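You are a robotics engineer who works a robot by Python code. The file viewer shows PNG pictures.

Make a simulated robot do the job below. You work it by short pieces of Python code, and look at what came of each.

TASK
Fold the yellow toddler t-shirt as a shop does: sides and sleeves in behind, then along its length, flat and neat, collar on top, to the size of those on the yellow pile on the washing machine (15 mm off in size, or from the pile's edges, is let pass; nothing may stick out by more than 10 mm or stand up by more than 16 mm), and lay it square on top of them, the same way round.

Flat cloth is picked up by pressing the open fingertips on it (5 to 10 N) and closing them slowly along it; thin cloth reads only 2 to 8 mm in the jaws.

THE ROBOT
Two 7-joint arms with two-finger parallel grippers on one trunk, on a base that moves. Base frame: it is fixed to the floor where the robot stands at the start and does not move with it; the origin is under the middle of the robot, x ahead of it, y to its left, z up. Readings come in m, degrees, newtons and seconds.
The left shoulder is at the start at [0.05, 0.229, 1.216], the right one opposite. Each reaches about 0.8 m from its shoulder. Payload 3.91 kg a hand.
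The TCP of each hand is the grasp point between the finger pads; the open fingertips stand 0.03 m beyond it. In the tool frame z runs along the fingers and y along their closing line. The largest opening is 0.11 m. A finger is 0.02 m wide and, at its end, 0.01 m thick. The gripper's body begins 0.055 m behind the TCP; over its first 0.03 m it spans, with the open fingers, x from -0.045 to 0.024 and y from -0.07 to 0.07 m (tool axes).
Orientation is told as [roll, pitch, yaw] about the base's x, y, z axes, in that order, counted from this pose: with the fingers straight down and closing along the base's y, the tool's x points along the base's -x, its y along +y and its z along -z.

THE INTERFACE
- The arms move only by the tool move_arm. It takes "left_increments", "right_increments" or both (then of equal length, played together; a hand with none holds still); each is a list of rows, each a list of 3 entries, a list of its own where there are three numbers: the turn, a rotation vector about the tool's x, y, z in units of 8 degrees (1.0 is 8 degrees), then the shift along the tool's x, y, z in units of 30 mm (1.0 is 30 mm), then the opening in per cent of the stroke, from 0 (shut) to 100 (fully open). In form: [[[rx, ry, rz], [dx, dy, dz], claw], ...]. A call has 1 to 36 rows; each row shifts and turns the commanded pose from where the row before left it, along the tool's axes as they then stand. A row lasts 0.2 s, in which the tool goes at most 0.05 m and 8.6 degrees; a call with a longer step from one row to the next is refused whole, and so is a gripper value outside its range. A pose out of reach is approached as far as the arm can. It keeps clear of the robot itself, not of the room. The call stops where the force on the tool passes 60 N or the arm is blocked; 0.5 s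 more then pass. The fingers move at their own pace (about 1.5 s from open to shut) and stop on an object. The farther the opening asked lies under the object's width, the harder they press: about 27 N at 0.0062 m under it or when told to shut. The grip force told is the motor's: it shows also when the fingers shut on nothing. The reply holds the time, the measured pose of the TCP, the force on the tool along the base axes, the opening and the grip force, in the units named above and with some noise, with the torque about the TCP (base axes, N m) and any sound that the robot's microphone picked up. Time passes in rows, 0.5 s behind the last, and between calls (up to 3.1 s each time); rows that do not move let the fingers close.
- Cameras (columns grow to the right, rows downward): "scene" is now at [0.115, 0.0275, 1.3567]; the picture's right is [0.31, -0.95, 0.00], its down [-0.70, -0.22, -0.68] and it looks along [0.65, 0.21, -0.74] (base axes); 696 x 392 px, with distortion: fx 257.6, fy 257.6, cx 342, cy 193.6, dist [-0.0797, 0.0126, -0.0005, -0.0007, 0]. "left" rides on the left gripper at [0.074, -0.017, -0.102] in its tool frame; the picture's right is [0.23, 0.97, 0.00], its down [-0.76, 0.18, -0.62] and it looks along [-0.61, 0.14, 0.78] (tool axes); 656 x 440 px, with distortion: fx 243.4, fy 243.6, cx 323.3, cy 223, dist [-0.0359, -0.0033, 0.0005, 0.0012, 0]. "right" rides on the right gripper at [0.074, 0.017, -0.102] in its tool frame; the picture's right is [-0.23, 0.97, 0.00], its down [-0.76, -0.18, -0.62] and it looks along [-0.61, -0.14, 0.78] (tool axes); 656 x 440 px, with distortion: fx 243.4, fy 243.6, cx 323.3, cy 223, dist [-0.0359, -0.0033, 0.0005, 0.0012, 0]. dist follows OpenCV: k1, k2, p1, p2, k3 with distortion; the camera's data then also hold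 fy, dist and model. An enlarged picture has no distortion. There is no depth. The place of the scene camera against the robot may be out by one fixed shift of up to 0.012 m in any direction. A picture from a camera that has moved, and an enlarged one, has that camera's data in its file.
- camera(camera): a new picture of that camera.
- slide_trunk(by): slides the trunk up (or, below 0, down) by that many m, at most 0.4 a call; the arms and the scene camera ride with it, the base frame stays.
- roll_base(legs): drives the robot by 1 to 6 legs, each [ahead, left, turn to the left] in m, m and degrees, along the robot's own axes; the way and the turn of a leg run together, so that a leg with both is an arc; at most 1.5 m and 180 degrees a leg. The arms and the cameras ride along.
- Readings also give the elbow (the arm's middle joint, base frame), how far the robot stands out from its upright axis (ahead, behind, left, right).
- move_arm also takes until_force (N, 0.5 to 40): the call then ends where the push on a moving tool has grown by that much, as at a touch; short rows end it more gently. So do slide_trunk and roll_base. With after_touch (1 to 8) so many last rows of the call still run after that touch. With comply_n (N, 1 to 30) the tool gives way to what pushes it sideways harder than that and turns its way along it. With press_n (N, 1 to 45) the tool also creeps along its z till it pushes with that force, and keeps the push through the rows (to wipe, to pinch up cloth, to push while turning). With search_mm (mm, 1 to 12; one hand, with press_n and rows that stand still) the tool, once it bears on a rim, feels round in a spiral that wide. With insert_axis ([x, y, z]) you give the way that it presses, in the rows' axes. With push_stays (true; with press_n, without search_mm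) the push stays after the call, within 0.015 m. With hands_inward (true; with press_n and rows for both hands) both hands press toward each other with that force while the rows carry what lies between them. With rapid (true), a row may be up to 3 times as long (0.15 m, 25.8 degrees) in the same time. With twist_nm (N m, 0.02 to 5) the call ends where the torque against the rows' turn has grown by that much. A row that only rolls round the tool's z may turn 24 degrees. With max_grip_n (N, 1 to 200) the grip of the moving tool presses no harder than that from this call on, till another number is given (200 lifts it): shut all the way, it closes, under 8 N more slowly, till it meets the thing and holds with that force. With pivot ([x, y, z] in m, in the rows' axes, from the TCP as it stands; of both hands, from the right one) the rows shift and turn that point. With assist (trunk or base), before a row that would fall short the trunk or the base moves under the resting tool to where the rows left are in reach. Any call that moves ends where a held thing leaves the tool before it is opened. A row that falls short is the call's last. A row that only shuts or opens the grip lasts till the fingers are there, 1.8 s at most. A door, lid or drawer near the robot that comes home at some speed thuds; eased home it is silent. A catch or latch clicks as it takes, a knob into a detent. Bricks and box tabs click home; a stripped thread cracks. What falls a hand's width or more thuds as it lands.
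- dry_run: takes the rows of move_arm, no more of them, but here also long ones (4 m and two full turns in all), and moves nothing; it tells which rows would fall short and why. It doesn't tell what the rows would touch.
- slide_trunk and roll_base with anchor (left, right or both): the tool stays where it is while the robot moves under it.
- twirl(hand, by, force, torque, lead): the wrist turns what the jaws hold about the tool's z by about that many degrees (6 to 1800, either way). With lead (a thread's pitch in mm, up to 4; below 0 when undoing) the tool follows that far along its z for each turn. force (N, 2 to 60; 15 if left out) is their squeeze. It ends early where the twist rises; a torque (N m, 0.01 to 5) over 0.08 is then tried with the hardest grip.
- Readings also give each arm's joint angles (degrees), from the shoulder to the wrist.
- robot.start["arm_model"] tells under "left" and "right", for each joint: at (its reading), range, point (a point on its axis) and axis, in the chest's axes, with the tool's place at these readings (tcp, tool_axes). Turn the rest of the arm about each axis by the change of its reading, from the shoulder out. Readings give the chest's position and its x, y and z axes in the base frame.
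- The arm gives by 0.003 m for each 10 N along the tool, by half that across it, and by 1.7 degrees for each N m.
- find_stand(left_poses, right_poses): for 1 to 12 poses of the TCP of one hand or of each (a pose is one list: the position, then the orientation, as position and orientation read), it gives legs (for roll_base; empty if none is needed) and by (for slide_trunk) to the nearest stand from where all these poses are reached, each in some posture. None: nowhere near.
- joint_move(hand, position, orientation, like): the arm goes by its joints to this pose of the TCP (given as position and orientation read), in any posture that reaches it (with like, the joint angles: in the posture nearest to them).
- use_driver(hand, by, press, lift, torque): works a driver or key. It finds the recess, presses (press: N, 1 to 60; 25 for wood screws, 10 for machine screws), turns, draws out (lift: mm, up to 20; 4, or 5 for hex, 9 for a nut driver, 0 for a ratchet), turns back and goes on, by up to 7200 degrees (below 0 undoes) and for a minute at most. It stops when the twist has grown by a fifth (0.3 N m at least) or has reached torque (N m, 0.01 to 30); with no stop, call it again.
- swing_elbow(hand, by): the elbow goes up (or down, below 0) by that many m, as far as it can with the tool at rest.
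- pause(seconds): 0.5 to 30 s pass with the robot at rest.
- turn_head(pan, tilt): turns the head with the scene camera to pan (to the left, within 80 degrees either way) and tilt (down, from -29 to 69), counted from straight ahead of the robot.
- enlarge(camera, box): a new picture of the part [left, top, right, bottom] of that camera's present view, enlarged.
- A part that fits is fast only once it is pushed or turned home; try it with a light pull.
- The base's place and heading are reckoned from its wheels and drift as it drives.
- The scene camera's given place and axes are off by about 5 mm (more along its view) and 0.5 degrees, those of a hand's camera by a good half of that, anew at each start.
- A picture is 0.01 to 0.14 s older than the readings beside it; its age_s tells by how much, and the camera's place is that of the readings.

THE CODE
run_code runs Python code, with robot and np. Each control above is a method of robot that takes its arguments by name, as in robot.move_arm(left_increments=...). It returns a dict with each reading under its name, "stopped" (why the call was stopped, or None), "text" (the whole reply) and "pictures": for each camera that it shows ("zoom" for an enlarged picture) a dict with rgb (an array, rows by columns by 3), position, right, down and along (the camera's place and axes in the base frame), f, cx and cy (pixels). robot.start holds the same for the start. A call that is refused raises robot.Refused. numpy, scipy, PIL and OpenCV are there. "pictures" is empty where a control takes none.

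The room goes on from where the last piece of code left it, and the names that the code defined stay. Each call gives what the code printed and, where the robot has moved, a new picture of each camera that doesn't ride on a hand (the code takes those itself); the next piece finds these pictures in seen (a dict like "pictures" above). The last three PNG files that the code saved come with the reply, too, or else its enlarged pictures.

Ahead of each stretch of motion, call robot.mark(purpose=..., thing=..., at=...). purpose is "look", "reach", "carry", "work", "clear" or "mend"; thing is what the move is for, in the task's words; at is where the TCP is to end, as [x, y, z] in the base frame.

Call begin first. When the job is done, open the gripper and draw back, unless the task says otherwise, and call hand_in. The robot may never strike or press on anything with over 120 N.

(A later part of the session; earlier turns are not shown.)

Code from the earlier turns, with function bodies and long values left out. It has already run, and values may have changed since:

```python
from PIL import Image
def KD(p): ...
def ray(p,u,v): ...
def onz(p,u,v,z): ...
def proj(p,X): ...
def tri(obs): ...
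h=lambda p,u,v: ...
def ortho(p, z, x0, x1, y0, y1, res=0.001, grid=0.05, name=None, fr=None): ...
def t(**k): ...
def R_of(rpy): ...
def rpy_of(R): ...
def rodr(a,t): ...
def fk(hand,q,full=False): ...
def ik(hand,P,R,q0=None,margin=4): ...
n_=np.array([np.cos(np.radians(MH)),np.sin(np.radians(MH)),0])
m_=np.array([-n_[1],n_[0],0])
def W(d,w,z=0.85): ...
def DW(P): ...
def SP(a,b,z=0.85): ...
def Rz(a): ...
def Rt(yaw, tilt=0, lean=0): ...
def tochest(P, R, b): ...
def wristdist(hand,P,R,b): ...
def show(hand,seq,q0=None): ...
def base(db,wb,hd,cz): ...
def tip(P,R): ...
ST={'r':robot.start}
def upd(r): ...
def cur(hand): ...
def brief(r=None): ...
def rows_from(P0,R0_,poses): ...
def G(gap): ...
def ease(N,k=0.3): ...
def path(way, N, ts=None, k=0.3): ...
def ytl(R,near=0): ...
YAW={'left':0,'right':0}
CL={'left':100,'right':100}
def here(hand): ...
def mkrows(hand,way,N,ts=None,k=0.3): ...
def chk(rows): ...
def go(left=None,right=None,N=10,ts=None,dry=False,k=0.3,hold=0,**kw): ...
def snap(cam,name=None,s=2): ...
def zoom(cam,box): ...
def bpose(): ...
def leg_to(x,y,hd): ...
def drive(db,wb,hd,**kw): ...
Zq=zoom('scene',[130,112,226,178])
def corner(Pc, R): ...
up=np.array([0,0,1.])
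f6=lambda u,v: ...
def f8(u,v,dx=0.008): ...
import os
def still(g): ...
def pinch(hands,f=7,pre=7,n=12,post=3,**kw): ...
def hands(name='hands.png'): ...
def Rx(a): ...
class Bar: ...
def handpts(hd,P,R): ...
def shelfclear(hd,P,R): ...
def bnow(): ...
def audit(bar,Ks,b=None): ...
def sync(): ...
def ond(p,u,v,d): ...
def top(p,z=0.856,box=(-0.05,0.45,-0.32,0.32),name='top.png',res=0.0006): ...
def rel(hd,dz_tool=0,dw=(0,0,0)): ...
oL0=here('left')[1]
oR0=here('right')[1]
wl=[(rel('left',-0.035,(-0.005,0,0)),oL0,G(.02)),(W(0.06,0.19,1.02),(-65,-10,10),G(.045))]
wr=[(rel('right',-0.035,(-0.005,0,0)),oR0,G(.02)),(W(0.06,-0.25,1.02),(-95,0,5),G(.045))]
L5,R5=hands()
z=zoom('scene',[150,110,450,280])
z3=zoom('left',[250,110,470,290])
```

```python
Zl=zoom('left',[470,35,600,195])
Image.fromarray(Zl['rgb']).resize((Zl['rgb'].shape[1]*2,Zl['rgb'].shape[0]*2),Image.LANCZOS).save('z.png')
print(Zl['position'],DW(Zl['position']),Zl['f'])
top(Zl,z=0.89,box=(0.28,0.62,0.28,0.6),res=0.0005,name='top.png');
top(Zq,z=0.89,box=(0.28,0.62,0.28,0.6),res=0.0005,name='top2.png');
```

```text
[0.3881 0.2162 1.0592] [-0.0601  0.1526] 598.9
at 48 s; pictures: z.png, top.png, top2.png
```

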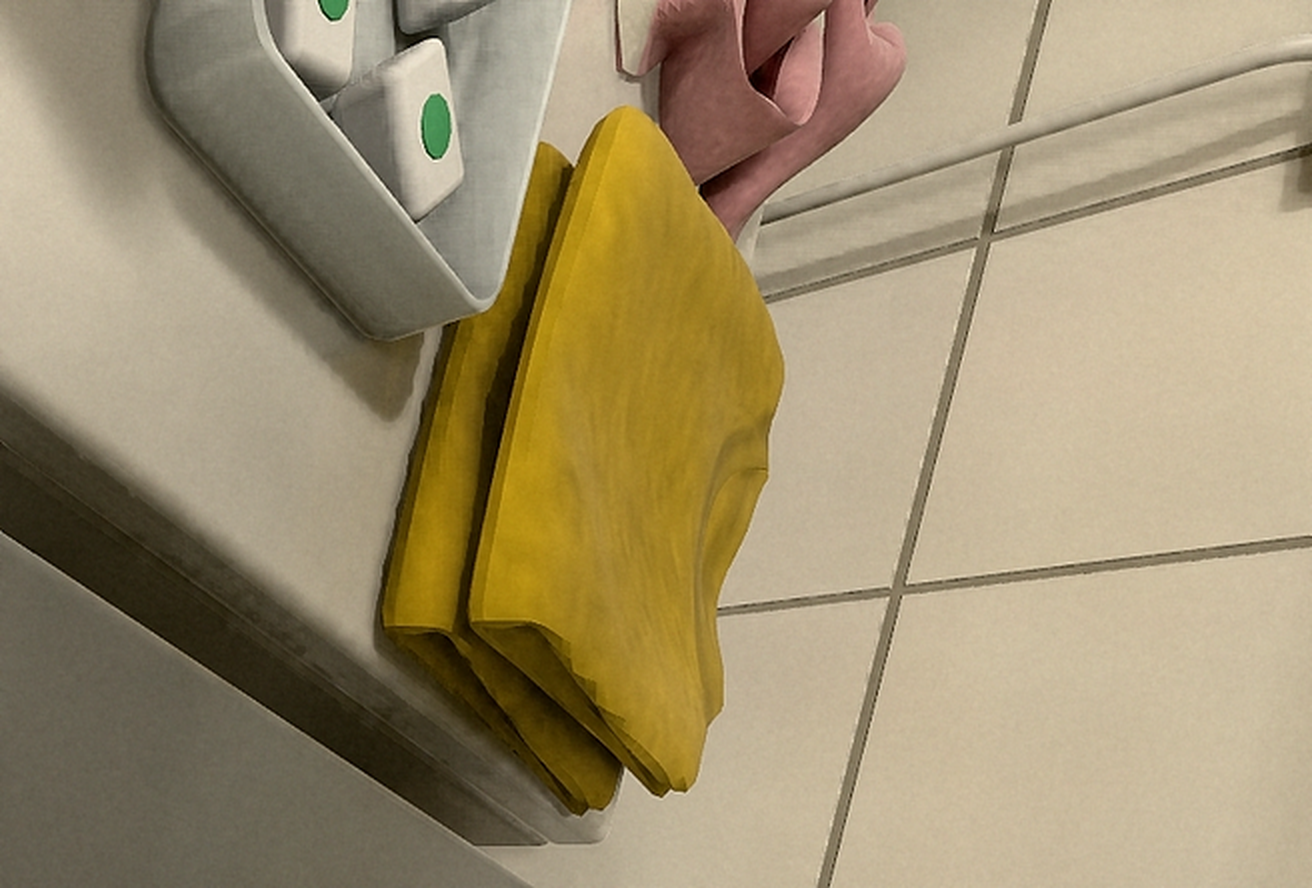

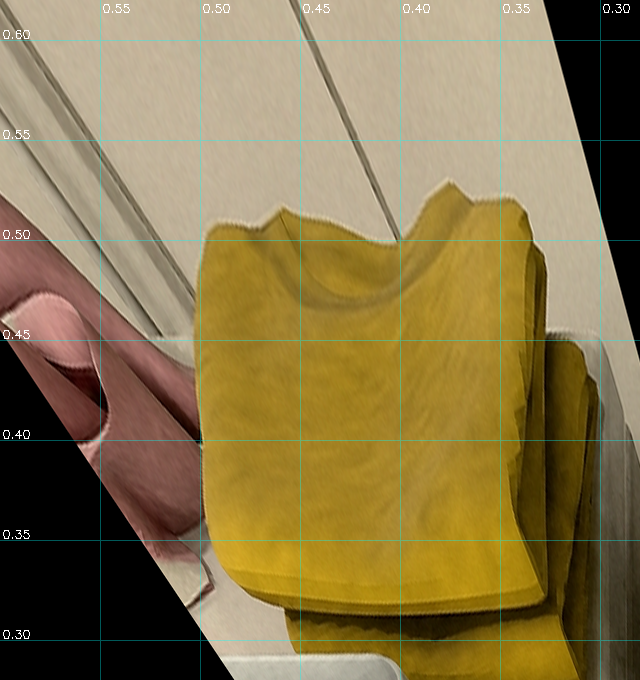

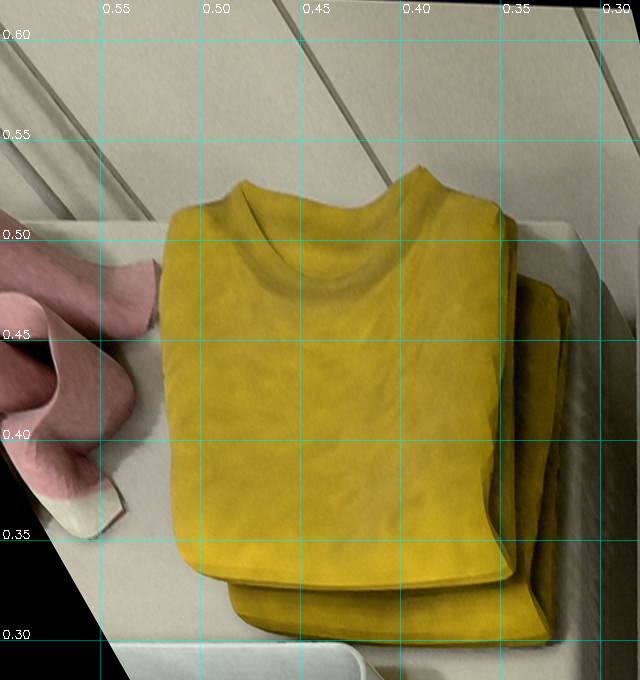

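```python
def shifted(p,dd,dw,dz=0):
    q=dict(p);q['position']=p['position']+dd*n_+dw*m_+np.array([0,0,dz]);return q
for off in((0.004,-0.011,0),(0.004,-0.011,0.004)):
  Zs=shifted(Zq,*off)
  for nm,a,b in(('collarL',(767,470),(668,156)),('collarR',(722,710),(980,137)),('fr top',(685,791),(1088,172)),('fr low',(664,795),(1107,184)),('nr low',(472,622),(884,564)),('nr top',(540,624),(875,500)),('bnr',(385,628),(918,645)),('bfr',(585,813),(1153,261)),('nl',(622,106),(242,555)),('bnl',(543,142),(294,622))):
    X,e=tri([h(Zl,*a),h(Zs,*b)]);print(nm,DW(X),X[2].round(4),e)
```

```text
collarL [0.5517 0.481 ] 0.879 [0.0005, 0.0005]
collarR [0.5486 0.3818] 0.885 [0.001, 0.001]
fr top [0.5247 0.3412] 0.8869 [0.0005, 0.0005]
fr low [0.532  0.3416] 0.8785 [0.0001, 0.0001]
nr low [0.3508 0.3415] 0.8783 [0.001, 0.001]
nr top [0.3605 0.342 ] 0.8921 [0.0004, 0.0004]
bnr [0.3424 0.339 ] 0.8577 [0.0005, 0.0005]
bfr [0.5183 0.3305] 0.86 [0.0002, 0.0002]
nl [0.3604 0.5109] 0.8791 [0.0012, 0.0012]
bnl [0.351  0.5015] 0.8638 [0.0013, 0.0013]
collarL [0.5627 0.4879] 0.8761 [0.0014, 0.0014]
collarR [0.5579 0.3863] 0.8829 [0.0021, 0.0021]
fr top [0.5332 0.3449] 0.8851 [0.0017, 0.0017]
fr low [0.5406 0.3454] 0.8766 [0.0011, 0.0011]
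nr low [0.3586 0.3461] 0.8755 [0.0021, 0.0021]
nr top [0.3684 0.3465] 0.8895 [0.0016, 0.0016]
bnr [0.3502 0.3436] 0.8545 [0.0017, 0.0017]
bfr [0.5267 0.3341] 0.8578 [0.001, 0.001]
nl [0.3715 0.5211] 0.8744 [0.0018, 0.0018]
bnl [0.3624 0.5119] 0.8585 [0.0019, 0.0019]
at 48 s; pictures: none, as the robot has not moved
```

```python
robot.mark(purpose='reach',thing='yellow toddler t-shirt',at=W(0.285,-0.09,0.92).tolist())
r=drive(-0.370,0.0,8,anchor='both');sync()
print(r['text'][-300:])
z=zoom('scene',[250,110,560,290]);top(z);
```

```text
leg [-0.009126368063015634, 0.055143135220467536, 27.8]
t 52.0 stopped None base [0.1227, -0.0073, 21.0] chest z 1.1639
  left [0.4535 0.2351 0.9508] dw [0.0079 0.1563] rpy [28.5, 32.2, -57.1] F [0.0, 0.0, 0.2] gap 0.0265 gf 0.2 q [96.1, 13.5, -109.5, 114.3, 71.4, -109.8, 13.3]
  right [ 0.5284 -0.0966  0.9809] dw [ 0.0062 -0.1837] rpy [19.3, 0.2, -81.2] F [0.4, 0.2, 0.3] gap 0.0267 gf 0.1 q [116.8, 62.9, -119.9, 142.6, -107.0, 77.2, 3.1]
base dw [-0.369  -0.0054] hd 8.0 [0.43, 0.3, 0.34, 0.56]
trunk travel left (down, up): [-0.384, 0.119]
robot x, y, heading: [0.1227, -0.0073, 21.0]
stands out: [0.43, 0.3, 0.34, 0.56]
chest position: [0.1233, -0.0066, 1.1639]
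chest axes: [[0.9323, 0.3617, -0.0002], [-0.3617, 0.9323, 0.0001], [0.0002, 0.0, 1.0]]
head pan, tilt: [17.8, 47.3]
stops so far: 1
at 52 s; pictures: scene, top.png
```

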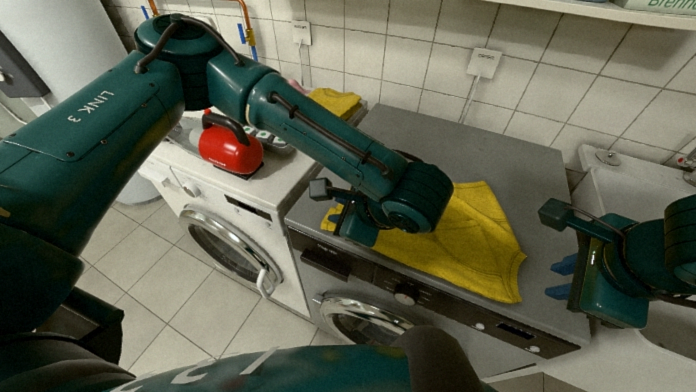

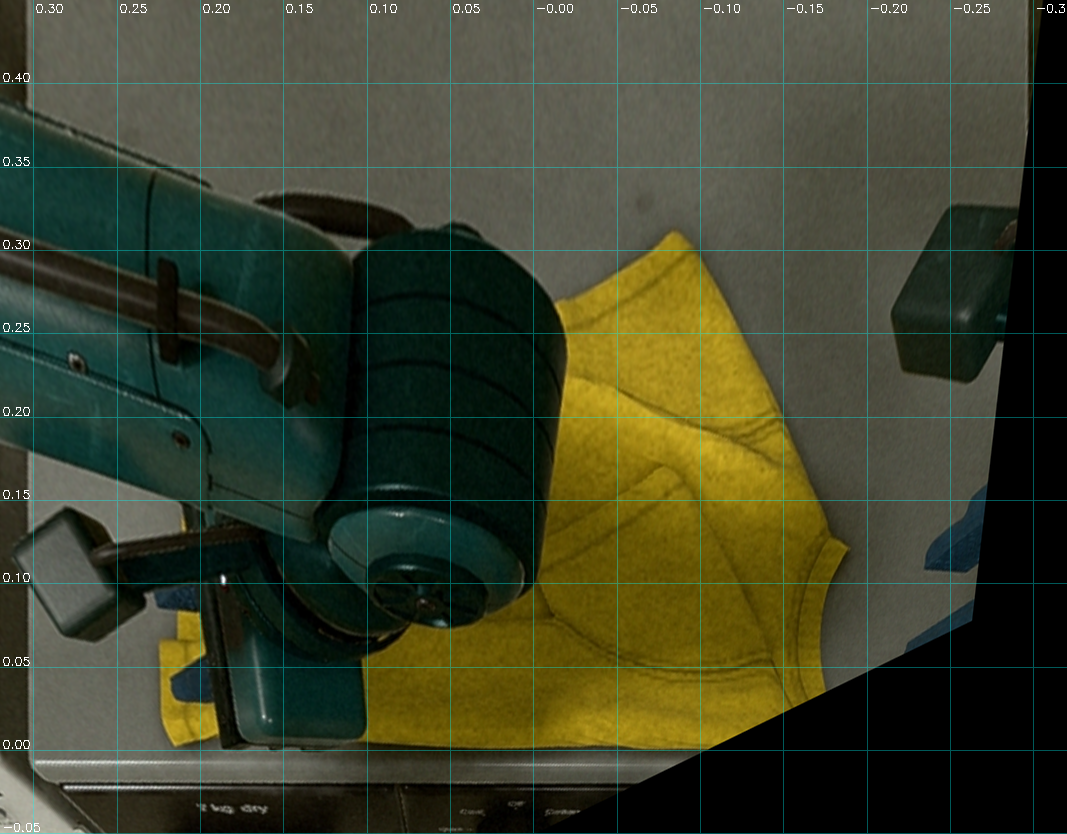

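```python
ZT=0.856
oL=(-77,0,0);oR=(-89,-20,0)
PL=corner(W(0.2275,0.178,ZT),Rt(*oL));PR=corner(W(0.285,-0.086,ZT),Rt(*oR))
wl=[(PL+0.03*up,oL,G(.035))];wr=[(PR+0.03*up,oR,G(.035))]
def safe_go(left=None,right=None,N=10,ts=None,k=0.3,hold=0,**kw):
    a={}
    for hd,w in(('left',left),('right',right)):
        if w is not None: a[hd+'_increments']=mkrows(hd,w,N,ts,k)
    t_=robot.dry_run(**a)['text']
    if 'every row is in reach' not in t_:
        print('NOT MOVED:',t_);return None
    r=go(left,right,N,ts,False,k,hold,**kw)
    for k_ in r:
        if 'out of reach' in k_ or 'sound' in k_: print(k_,r[k_])
    return r
print(wristdist('left',PL,Rt(*oL),bnow()),wristdist('right',PR,Rt(*oR),bnow()))
robot.mark(purpose='reach',thing='yellow toddler t-shirt',at=PR.tolist())
if safe_go(wl,wr,N=14):
    L6,R6=hands()
    top(L6,box=(-0.02,0.38,-0.05,0.3),name='a.png');top(R6,box=(-0.02,0.38,-0.25,0.15),name='b.png')
    Image.fromarray(np.hstack([np.array(Image.open('a.png')),np.array(Image.open('b.png'))])).save('top.png');os.remove('a.png');os.remove('b.png')
```

```text
0.586945574023051 0.5715072237367128
t 55.4 stopped None base [0.1227, -0.0073, 21.0] chest z 1.1641
  left [0.662  0.3051 0.9158] dw [0.2268 0.1776] rpy [0.1, 0.0, -76.9] F [0.0, -0.2, 0.2] gap 0.0343 gf 0.1 q [86.9, 7.4, -97.7, 42.4, 93.9, -82.2, -63.3]
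  right [0.7778 0.0611 0.9179] dw [ 0.2847 -0.0862] rpy [0.0, 19.8, -89.2] F [0.3, 0.1, 0.2] gap 0.035 gf 0.0 q [88.5, 25.5, -102.5, 51.8, -67.9, 65.0, -48.5]
at 55 s; pictures: scene, hands.png, top.png
```

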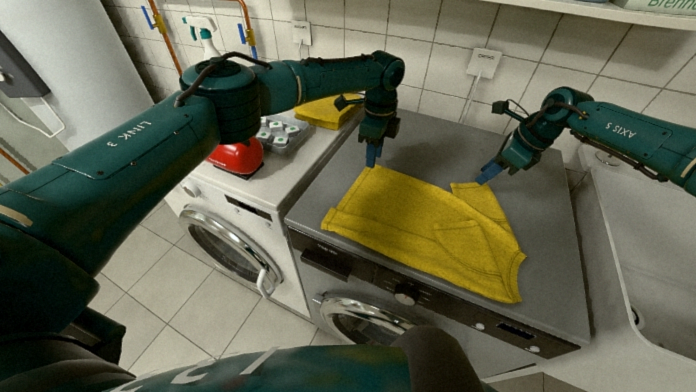

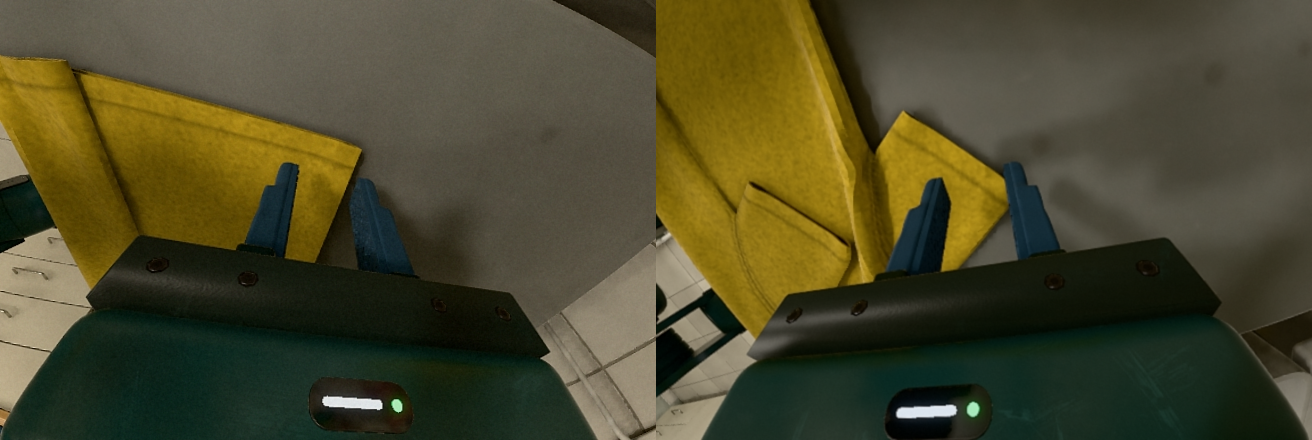

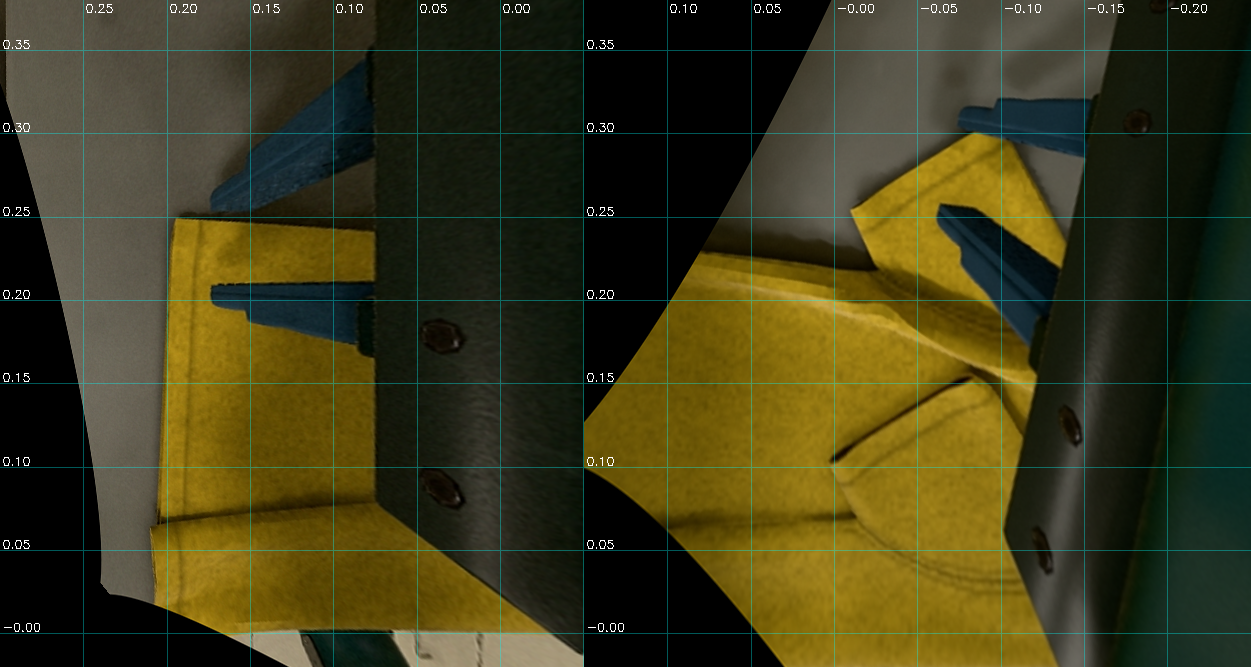

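```python
PL=corner(W(0.222,0.174,ZT),Rt(*oL));PR=corner(W(0.276,-0.085,ZT),Rt(*oR))
robot.mark(purpose='reach',thing='yellow toddler t-shirt',at=PR.tolist())
r=go([(PL+0.012*up,oL,G(.035)),(PL-0.002*up,oL,G(.035))],[(PR+0.012*up,oR,G(.035)),(PR-0.002*up,oR,G(.035))],N=8,until_force=2.5)
L6,R6=hands('before.png')
robot.mark(purpose='work',thing='yellow toddler t-shirt',at=PR.tolist())
r=pinch(['left','right'],pre=5,n=10,post=2)
L7,R7=hands()
z=zoom('scene',[290,130,560,320]);top(z);
```

```text
t 57.6 stopped stopped in row 8 (right hand): the force on the tool changed by as much as was asked; the commanded pose now lies on the row's line, as far along as the tool got base [0.1227, -0.0073, 21.0] chest z 1.1643
  left [0.6583 0.3003 0.8882] dw [0.2221 0.1738] rpy [0.0, 0.0, -76.9] F [-0.1, -0.1, 0.2] gap 0.0343 gf 0.0 q [85.1, 7.0, -100.5, 42.6, 94.9, -78.8, -62.7]
  right [0.7695 0.059  0.8905] dw [ 0.2762 -0.0863] rpy [-0.2, 20.2, -88.9] F [0.4, 0.1, 1.4] gap 0.035 gf 0.0 q [85.8, 26.3, -102.8, 53.6, -68.7, 62.0, -48.6]
t 63.2 stopped None base [0.1227, -0.0073, 21.0] chest z 1.1646
  left [0.6585 0.3001 0.8853] dw [0.2222 0.1736] rpy [0.1, -0.1, -77.1] F [-0.5, 0.0, 6.9] gap 0.0042 gf 20.4 q [84.5, 6.7, -100.2, 41.7, 94.6, -78.7, -63.2]
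  right [0.7697 0.0609 0.8896] dw [ 0.2768 -0.0845] rpy [0.1, 20.4, -88.9] F [-0.6, -0.3, 7.4] gap 0.002 gf 26.7 q [85.5, 26.0, -102.6, 53.1, -68.8, 61.6, -48.7]
at 63 s; pictures: scene, before.png, hands.png, top.png
```

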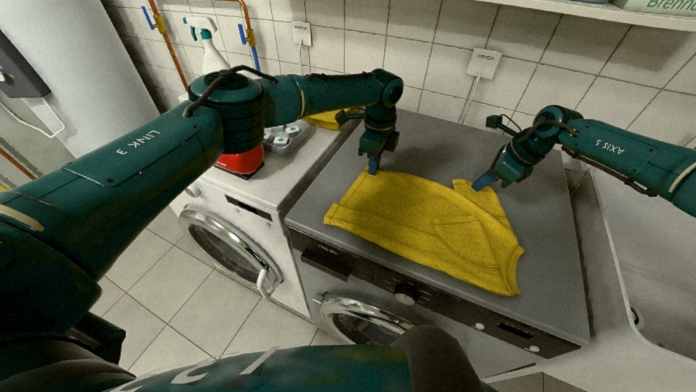

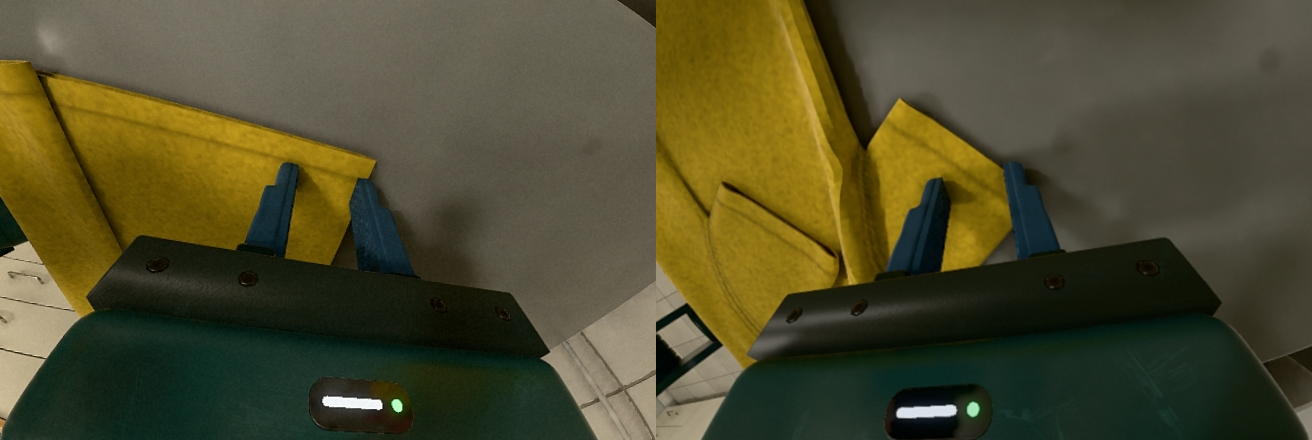

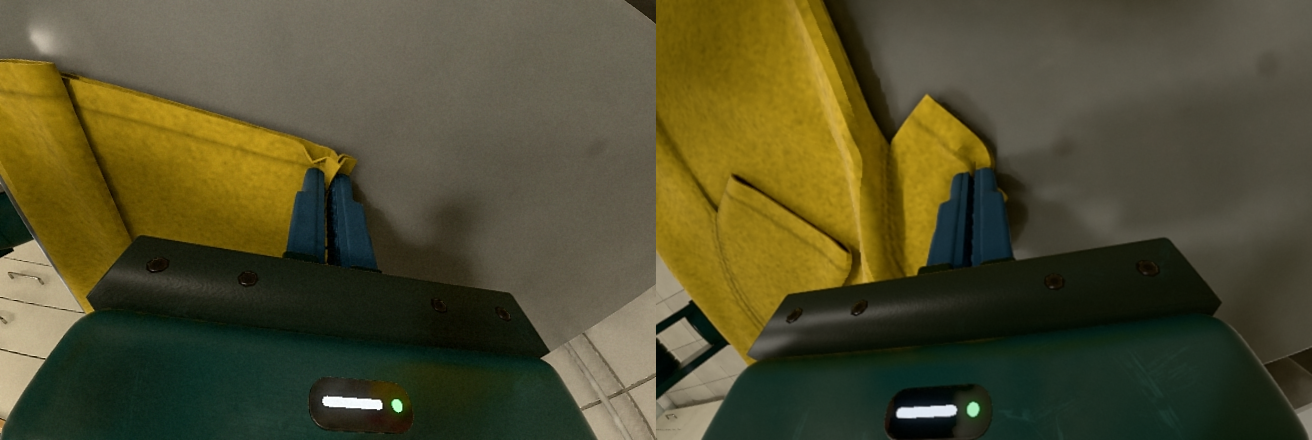

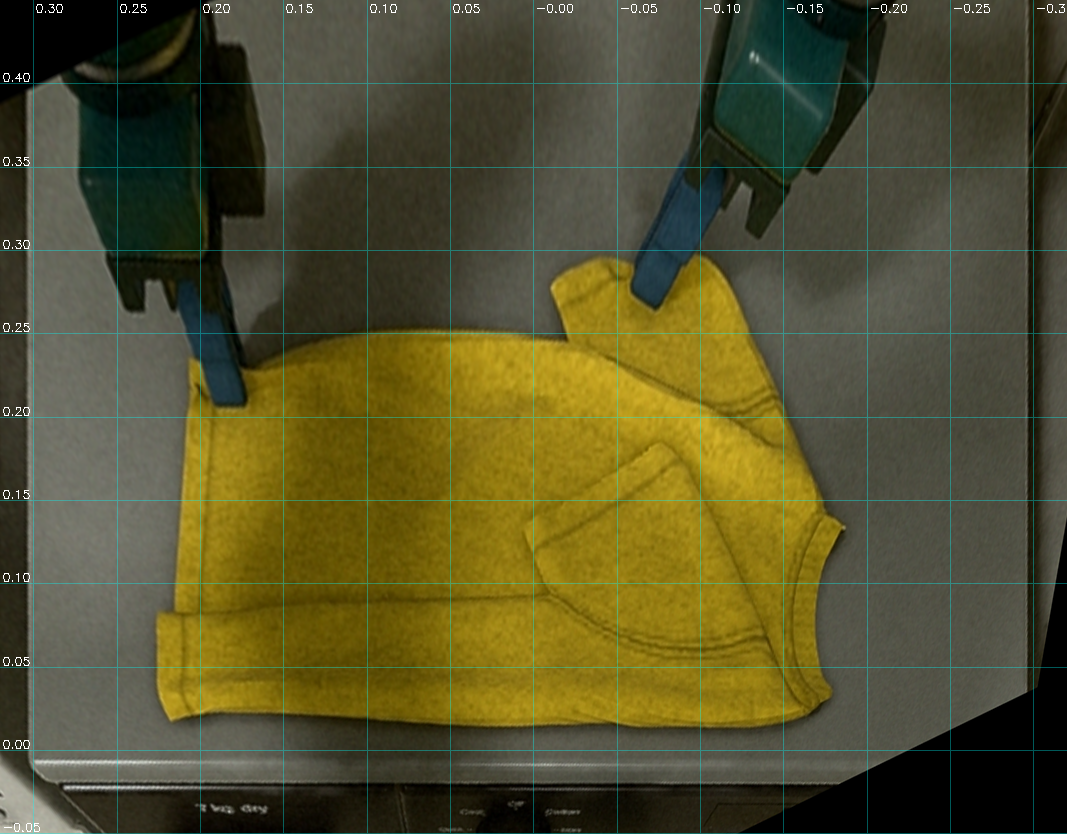

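```python
def tiphere(hd):
    P,R=cur(hd);T=P+0.03*R[:,2];return (np.r_[DW(T),T[2]],ytl(R,YAW[hd]),CL[hd])
def tiprows(hd,way,N,ts=None,k=0.25):
    ps=path([tiphere(hd)]+[(np.array(w[0],float),w[1],w[2]) for w in way],N,ts,k)
    return rows_from(*cur(hd),[(W(*t)-0.03*R[:,2],R,g) for t,R,g in ps])
def tgo(left=None,right=None,N=12,ts=None,k=0.25,hold=0,dry=False,**kw):
    a={}
    for hd,w in(('left',left),('right',right)):
        if w is not None:
            rr=tiprows(hd,w,N,ts,k);a[hd+'_increments']=rr+[still(rr[-1][2])]*hold
    t_=robot.dry_run(**a)['text']
    if dry or 'every row is in reach' not in t_:
        print('NOT MOVED:',t_,[chk(v) for v in a.values()]);return None
    r=upd(robot.move_arm(**a,**kw))
    for hd,w in(('left',left),('right',right)):
        if w is not None: YAW[hd]=w[-1][1][0];CL[hd]=w[-1][2]
    sync();brief(r)
    for k_ in r:
        if 'out of reach' in k_ or 'sound' in k_: print(k_,r[k_])
    return r
print(tiphere('left'),tiphere('right'))
wl=[((0.207,0.174,ZT+0.024),(-77,0,5),0),((0.182,0.174,ZT+0.052),(-77,0,18),0),((0.166,0.174,ZT+0.052),(-77,0,30),0)]
wr=[((0.252,-0.085,ZT+0.055),(-87,-20,5),0),((0.190,-0.087,ZT+0.125),(-82,-20,18),0),((0.142,-0.088,ZT+0.118),(-77,-20,30),0)]
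robot.mark(purpose='work',thing='yellow toddler t-shirt',at=W(0.142,-0.088,ZT+0.14).tolist())
if tgo(wl,wr,N=16,ts=[0,0.3,0.72,1]):
    L7,R7=hands()
    z=zoom('scene',[290,110,560,320]);Image.fromarray(z['rgb']).save('z.png');top(z);
```

```text
(array([0.2223, 0.1735, 0.8553]), array([-77.1,   0.1,   0.1]), 0) (array([ 0.279 , -0.0743,  0.8615]), array([-88.9, -20.4,   0.1]), 0)
t 66.8 stopped None base [0.1227, -0.0073, 21.0] chest z 1.1644
  left [0.5896 0.2855 0.9301] dw [0.1518 0.1748] rpy [29.5, 0.0, -77.1] F [-0.2, -0.3, 0.3] gap 0.0041 gf 19.7 q [92.7, 32.5, -106.0, 101.0, 60.8, -62.6, -19.5]
  right [0.626  0.0152 0.9936] dw [ 0.1265 -0.0967] rpy [29.8, 19.8, -77.0] F [0.3, 0.0, 0.8] gap 0.002 gf 26.9 q [106.2, 53.3, -112.0, 122.9, -116.6, 54.8, 3.5]
at 69 s; pictures: scene, hands.png, z.png, top.png
```

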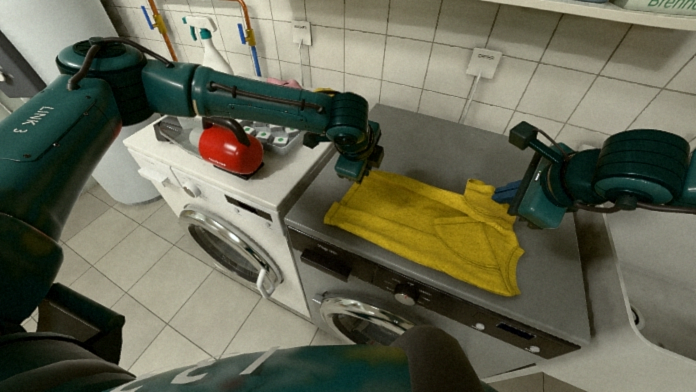

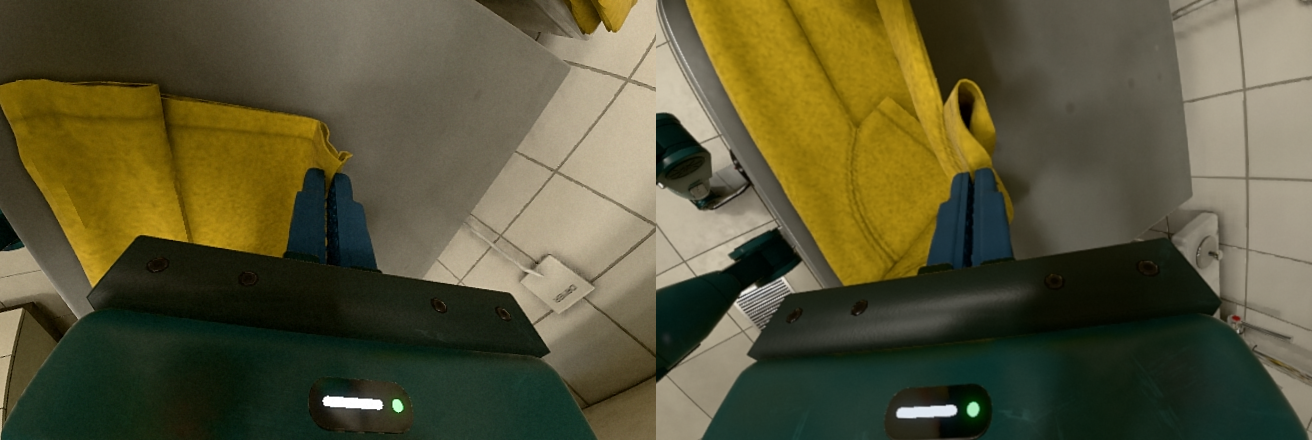

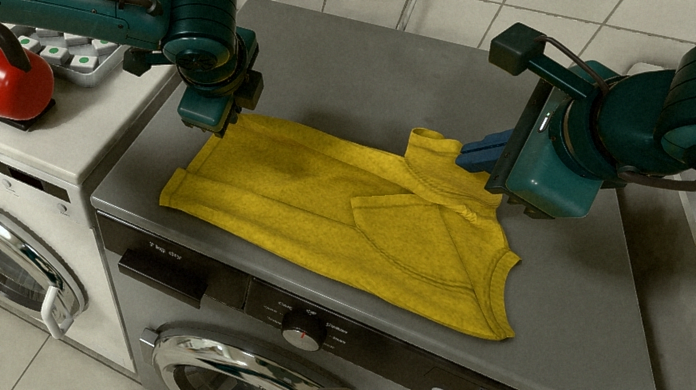

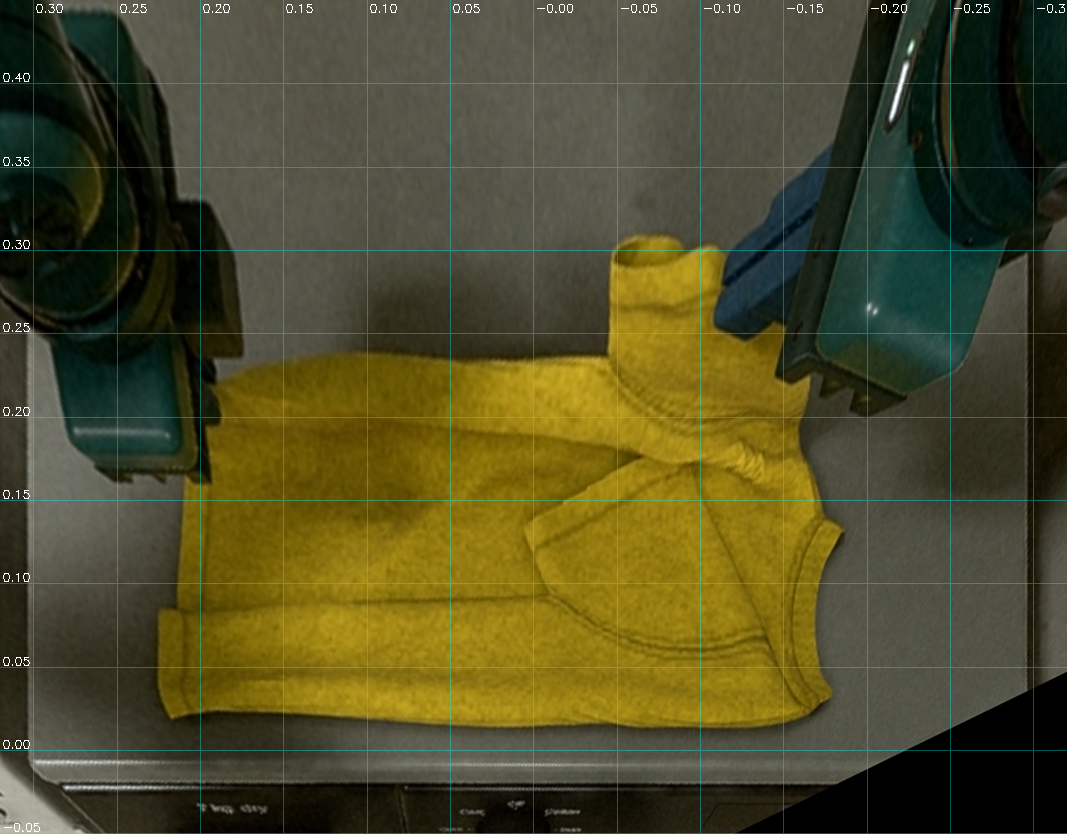

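```python
z2=zoom('scene',[410,165,530,245]);Image.fromarray(z2['rgb']).resize((1392,780),Image.LANCZOS).save('z.png')
z3=zoom('left',[200,70,400,230]);z4=zoom('right',[140,0,420,220])
Image.fromarray(np.hstack([z3['rgb'],z4['rgb']])).save('hands.png')
z2=zoom('scene',[335,150,455,230]);Image.fromarray(z2['rgb']).resize((1392,780),Image.LANCZOS).save('z2.png')
```

```text
at 73 s; pictures: z.png, hands.png, z2.png
```

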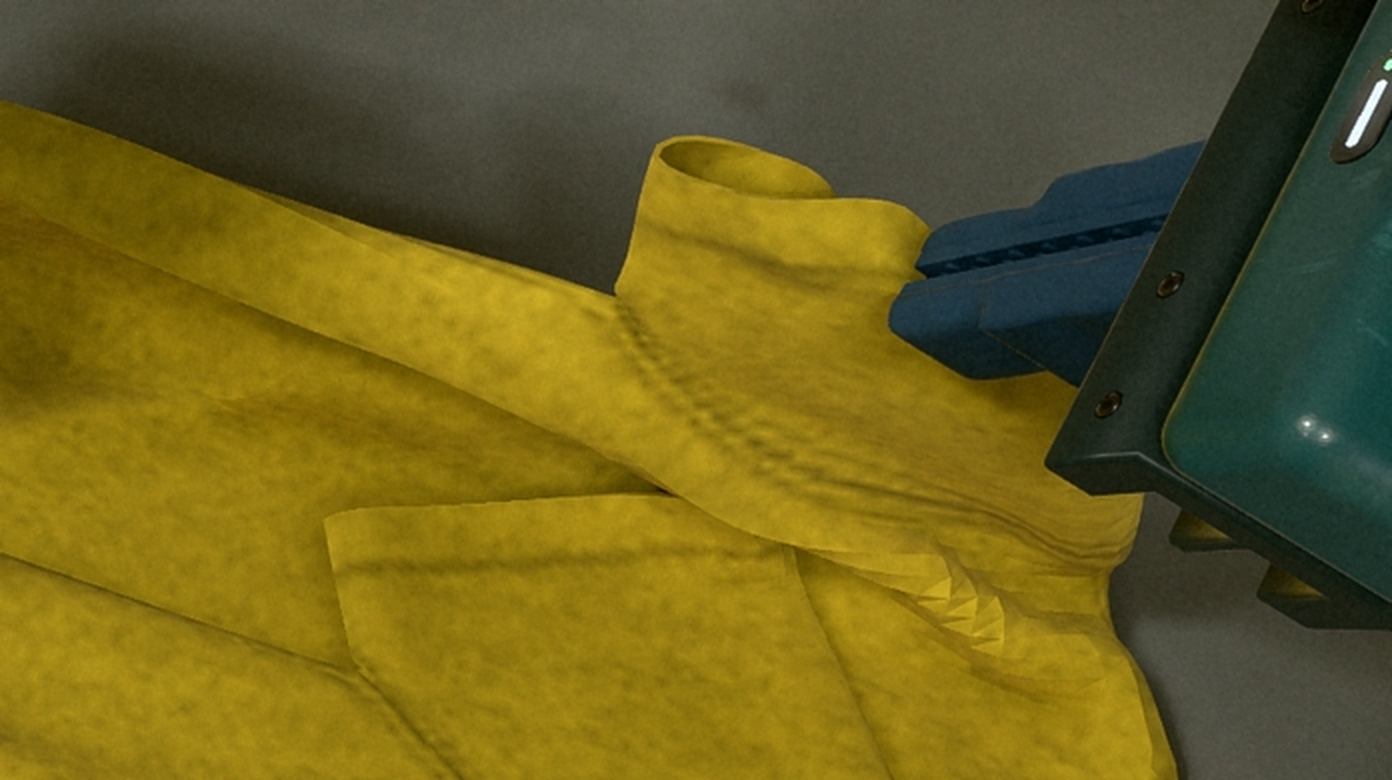

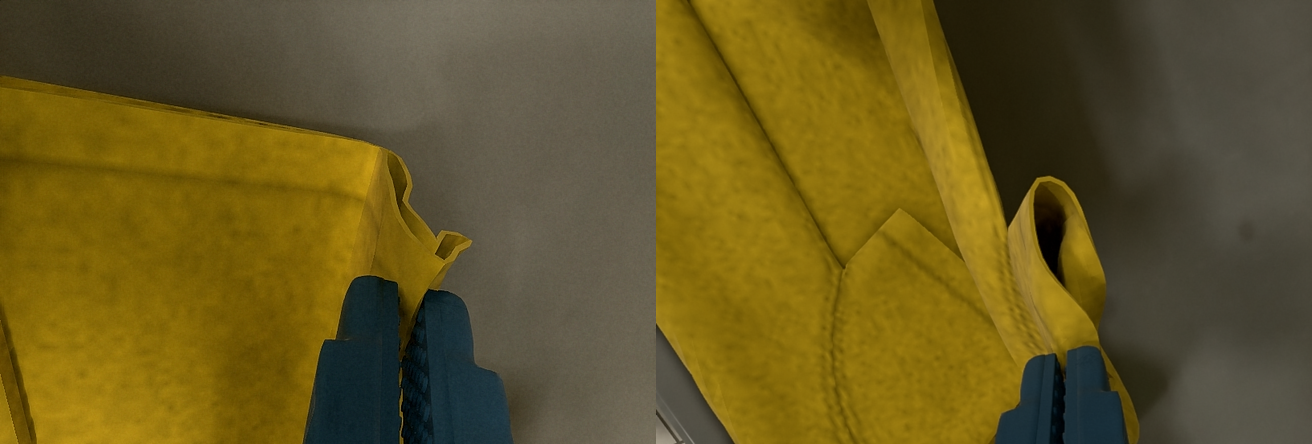

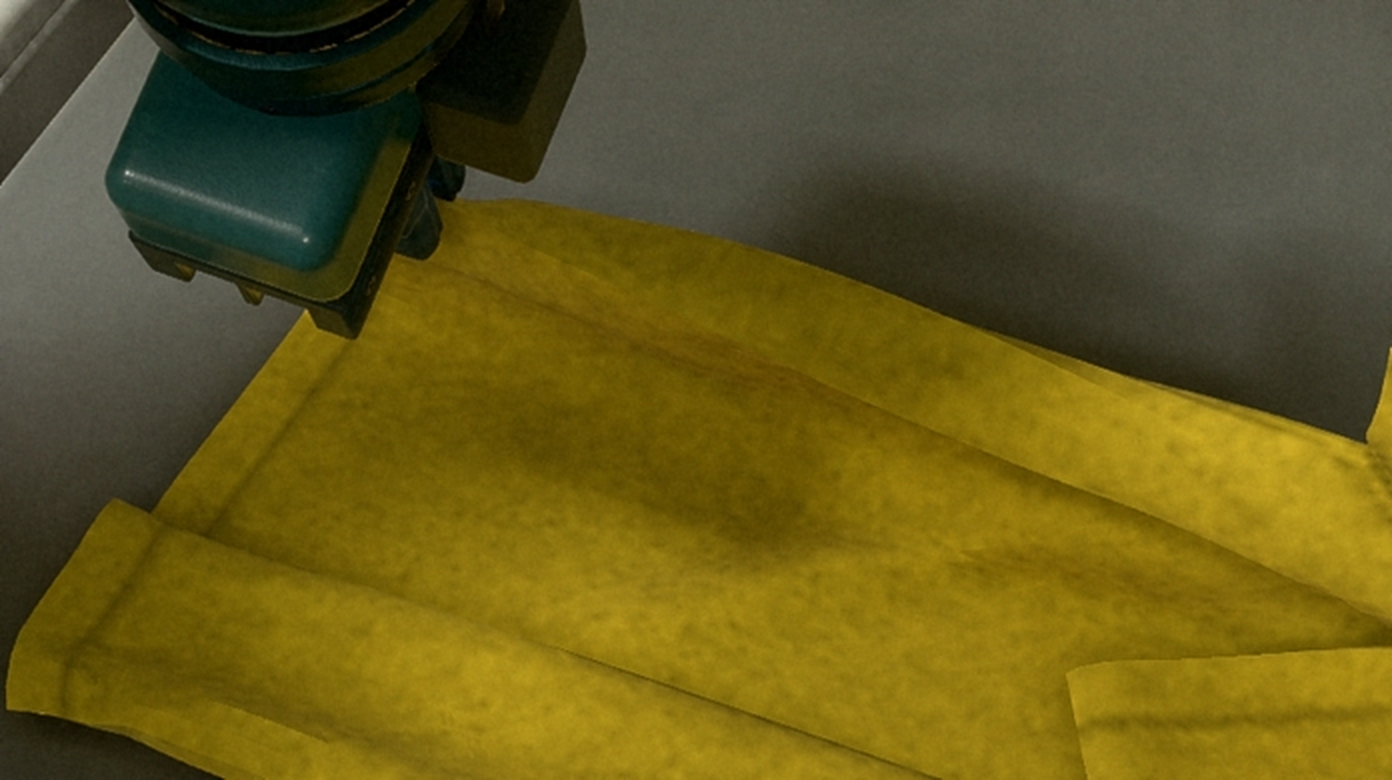

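```python
wl=[((0.158,0.174,ZT+0.040),(-77,0,38),0),((0.155,0.174,ZT+0.024),(-77,0,45),0)]
wr=[((0.110,-0.086,ZT+0.078),(-72,-20,36),0),((0.088,-0.084,ZT+0.028),(-68,-20,42),0)]
robot.mark(purpose='work',thing='yellow toddler t-shirt',at=W(0.07,-0.09,ZT+0.05).tolist())
if tgo(wl,wr,N=12,ts=[0,0.5,1]):
    L7,R7=hands()
    z=zoom('scene',[290,110,560,320]);Image.fromarray(z['rgb']).save('z.png');top(z,z=0.86);
```

```text
t 75.5 stopped None base [0.1227, -0.0073, 21.0] chest z 1.1636
  left [0.572  0.2801 0.9011] dw [0.1335 0.1735] rpy [45.2, 0.2, -77.0] F [0.0, -0.2, 0.3] gap 0.0039 gf 19.6 q [86.7, 35.6, -110.7, 111.3, 29.8, -62.2, 0.9]
  right [0.5702 0.0038 0.9048] dw [ 0.0695 -0.0953] rpy [42.1, 20.0, -67.8] F [0.6, -0.6, 1.2] gap 0.002 gf 27.2 q [87.9, 56.1, -118.0, 133.8, -161.8, 55.1, 23.0]
at 75 s; pictures: scene, hands.png, z.png, top.png
```

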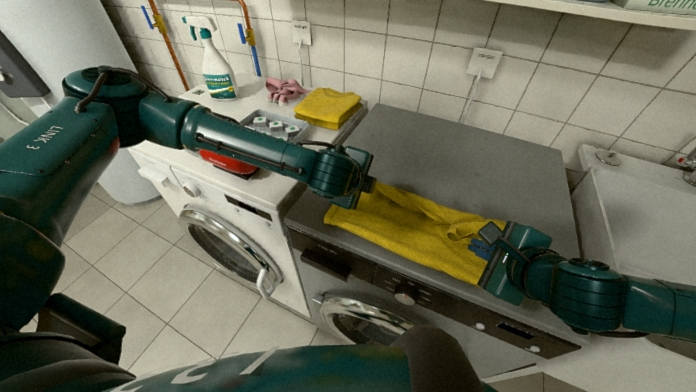

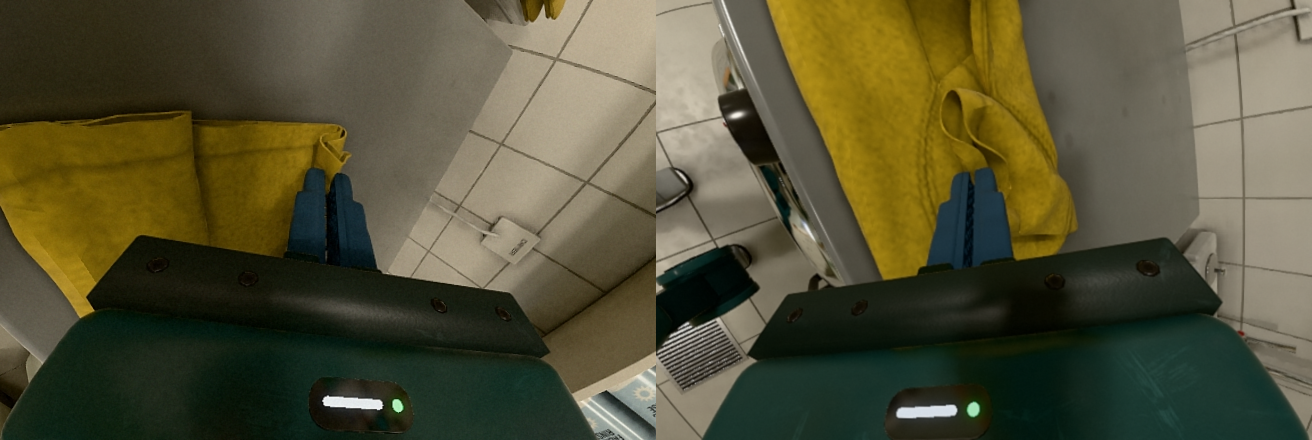

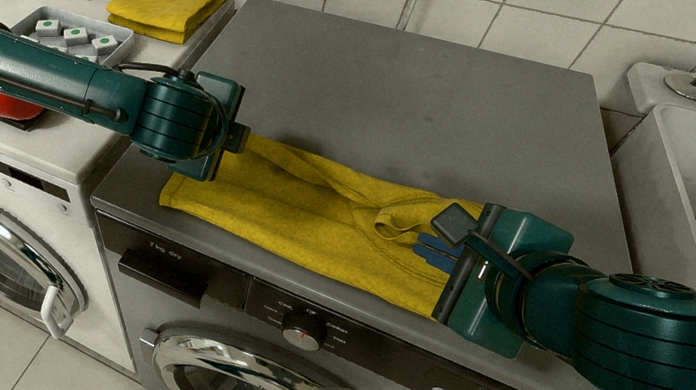

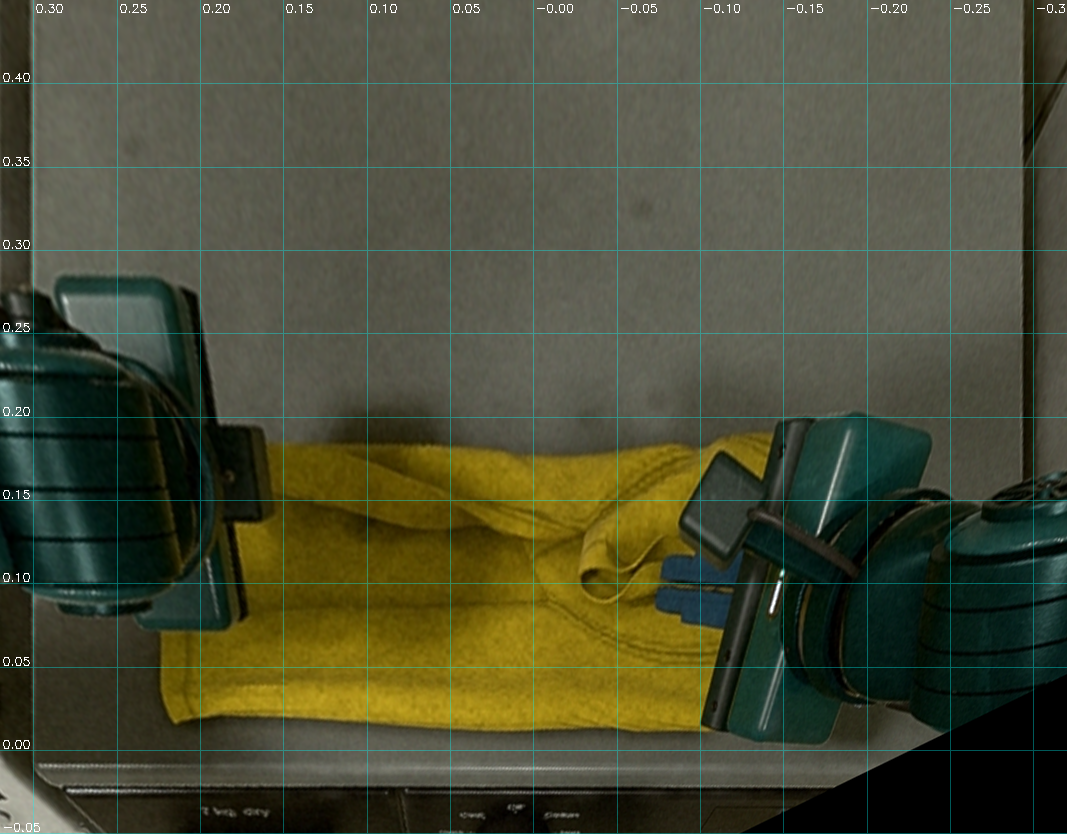

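```python
z3=zoom('left',[230,80,410,220]);z4=zoom('right',[240,50,470,270])
Image.fromarray(np.hstack([z3['rgb'],z4['rgb']])).save('hands.png')
top(R7,z=0.862,box=(-0.02,0.28,-0.25,0.1),name='top.png',res=0.0004);
z2=zoom('scene',[430,190,540,280]);Image.fromarray(z2['rgb']).resize((1392,780),Image.LANCZOS).save('z.png')
```

```text
at 75 s; pictures: hands.png, top.png, z.png
```

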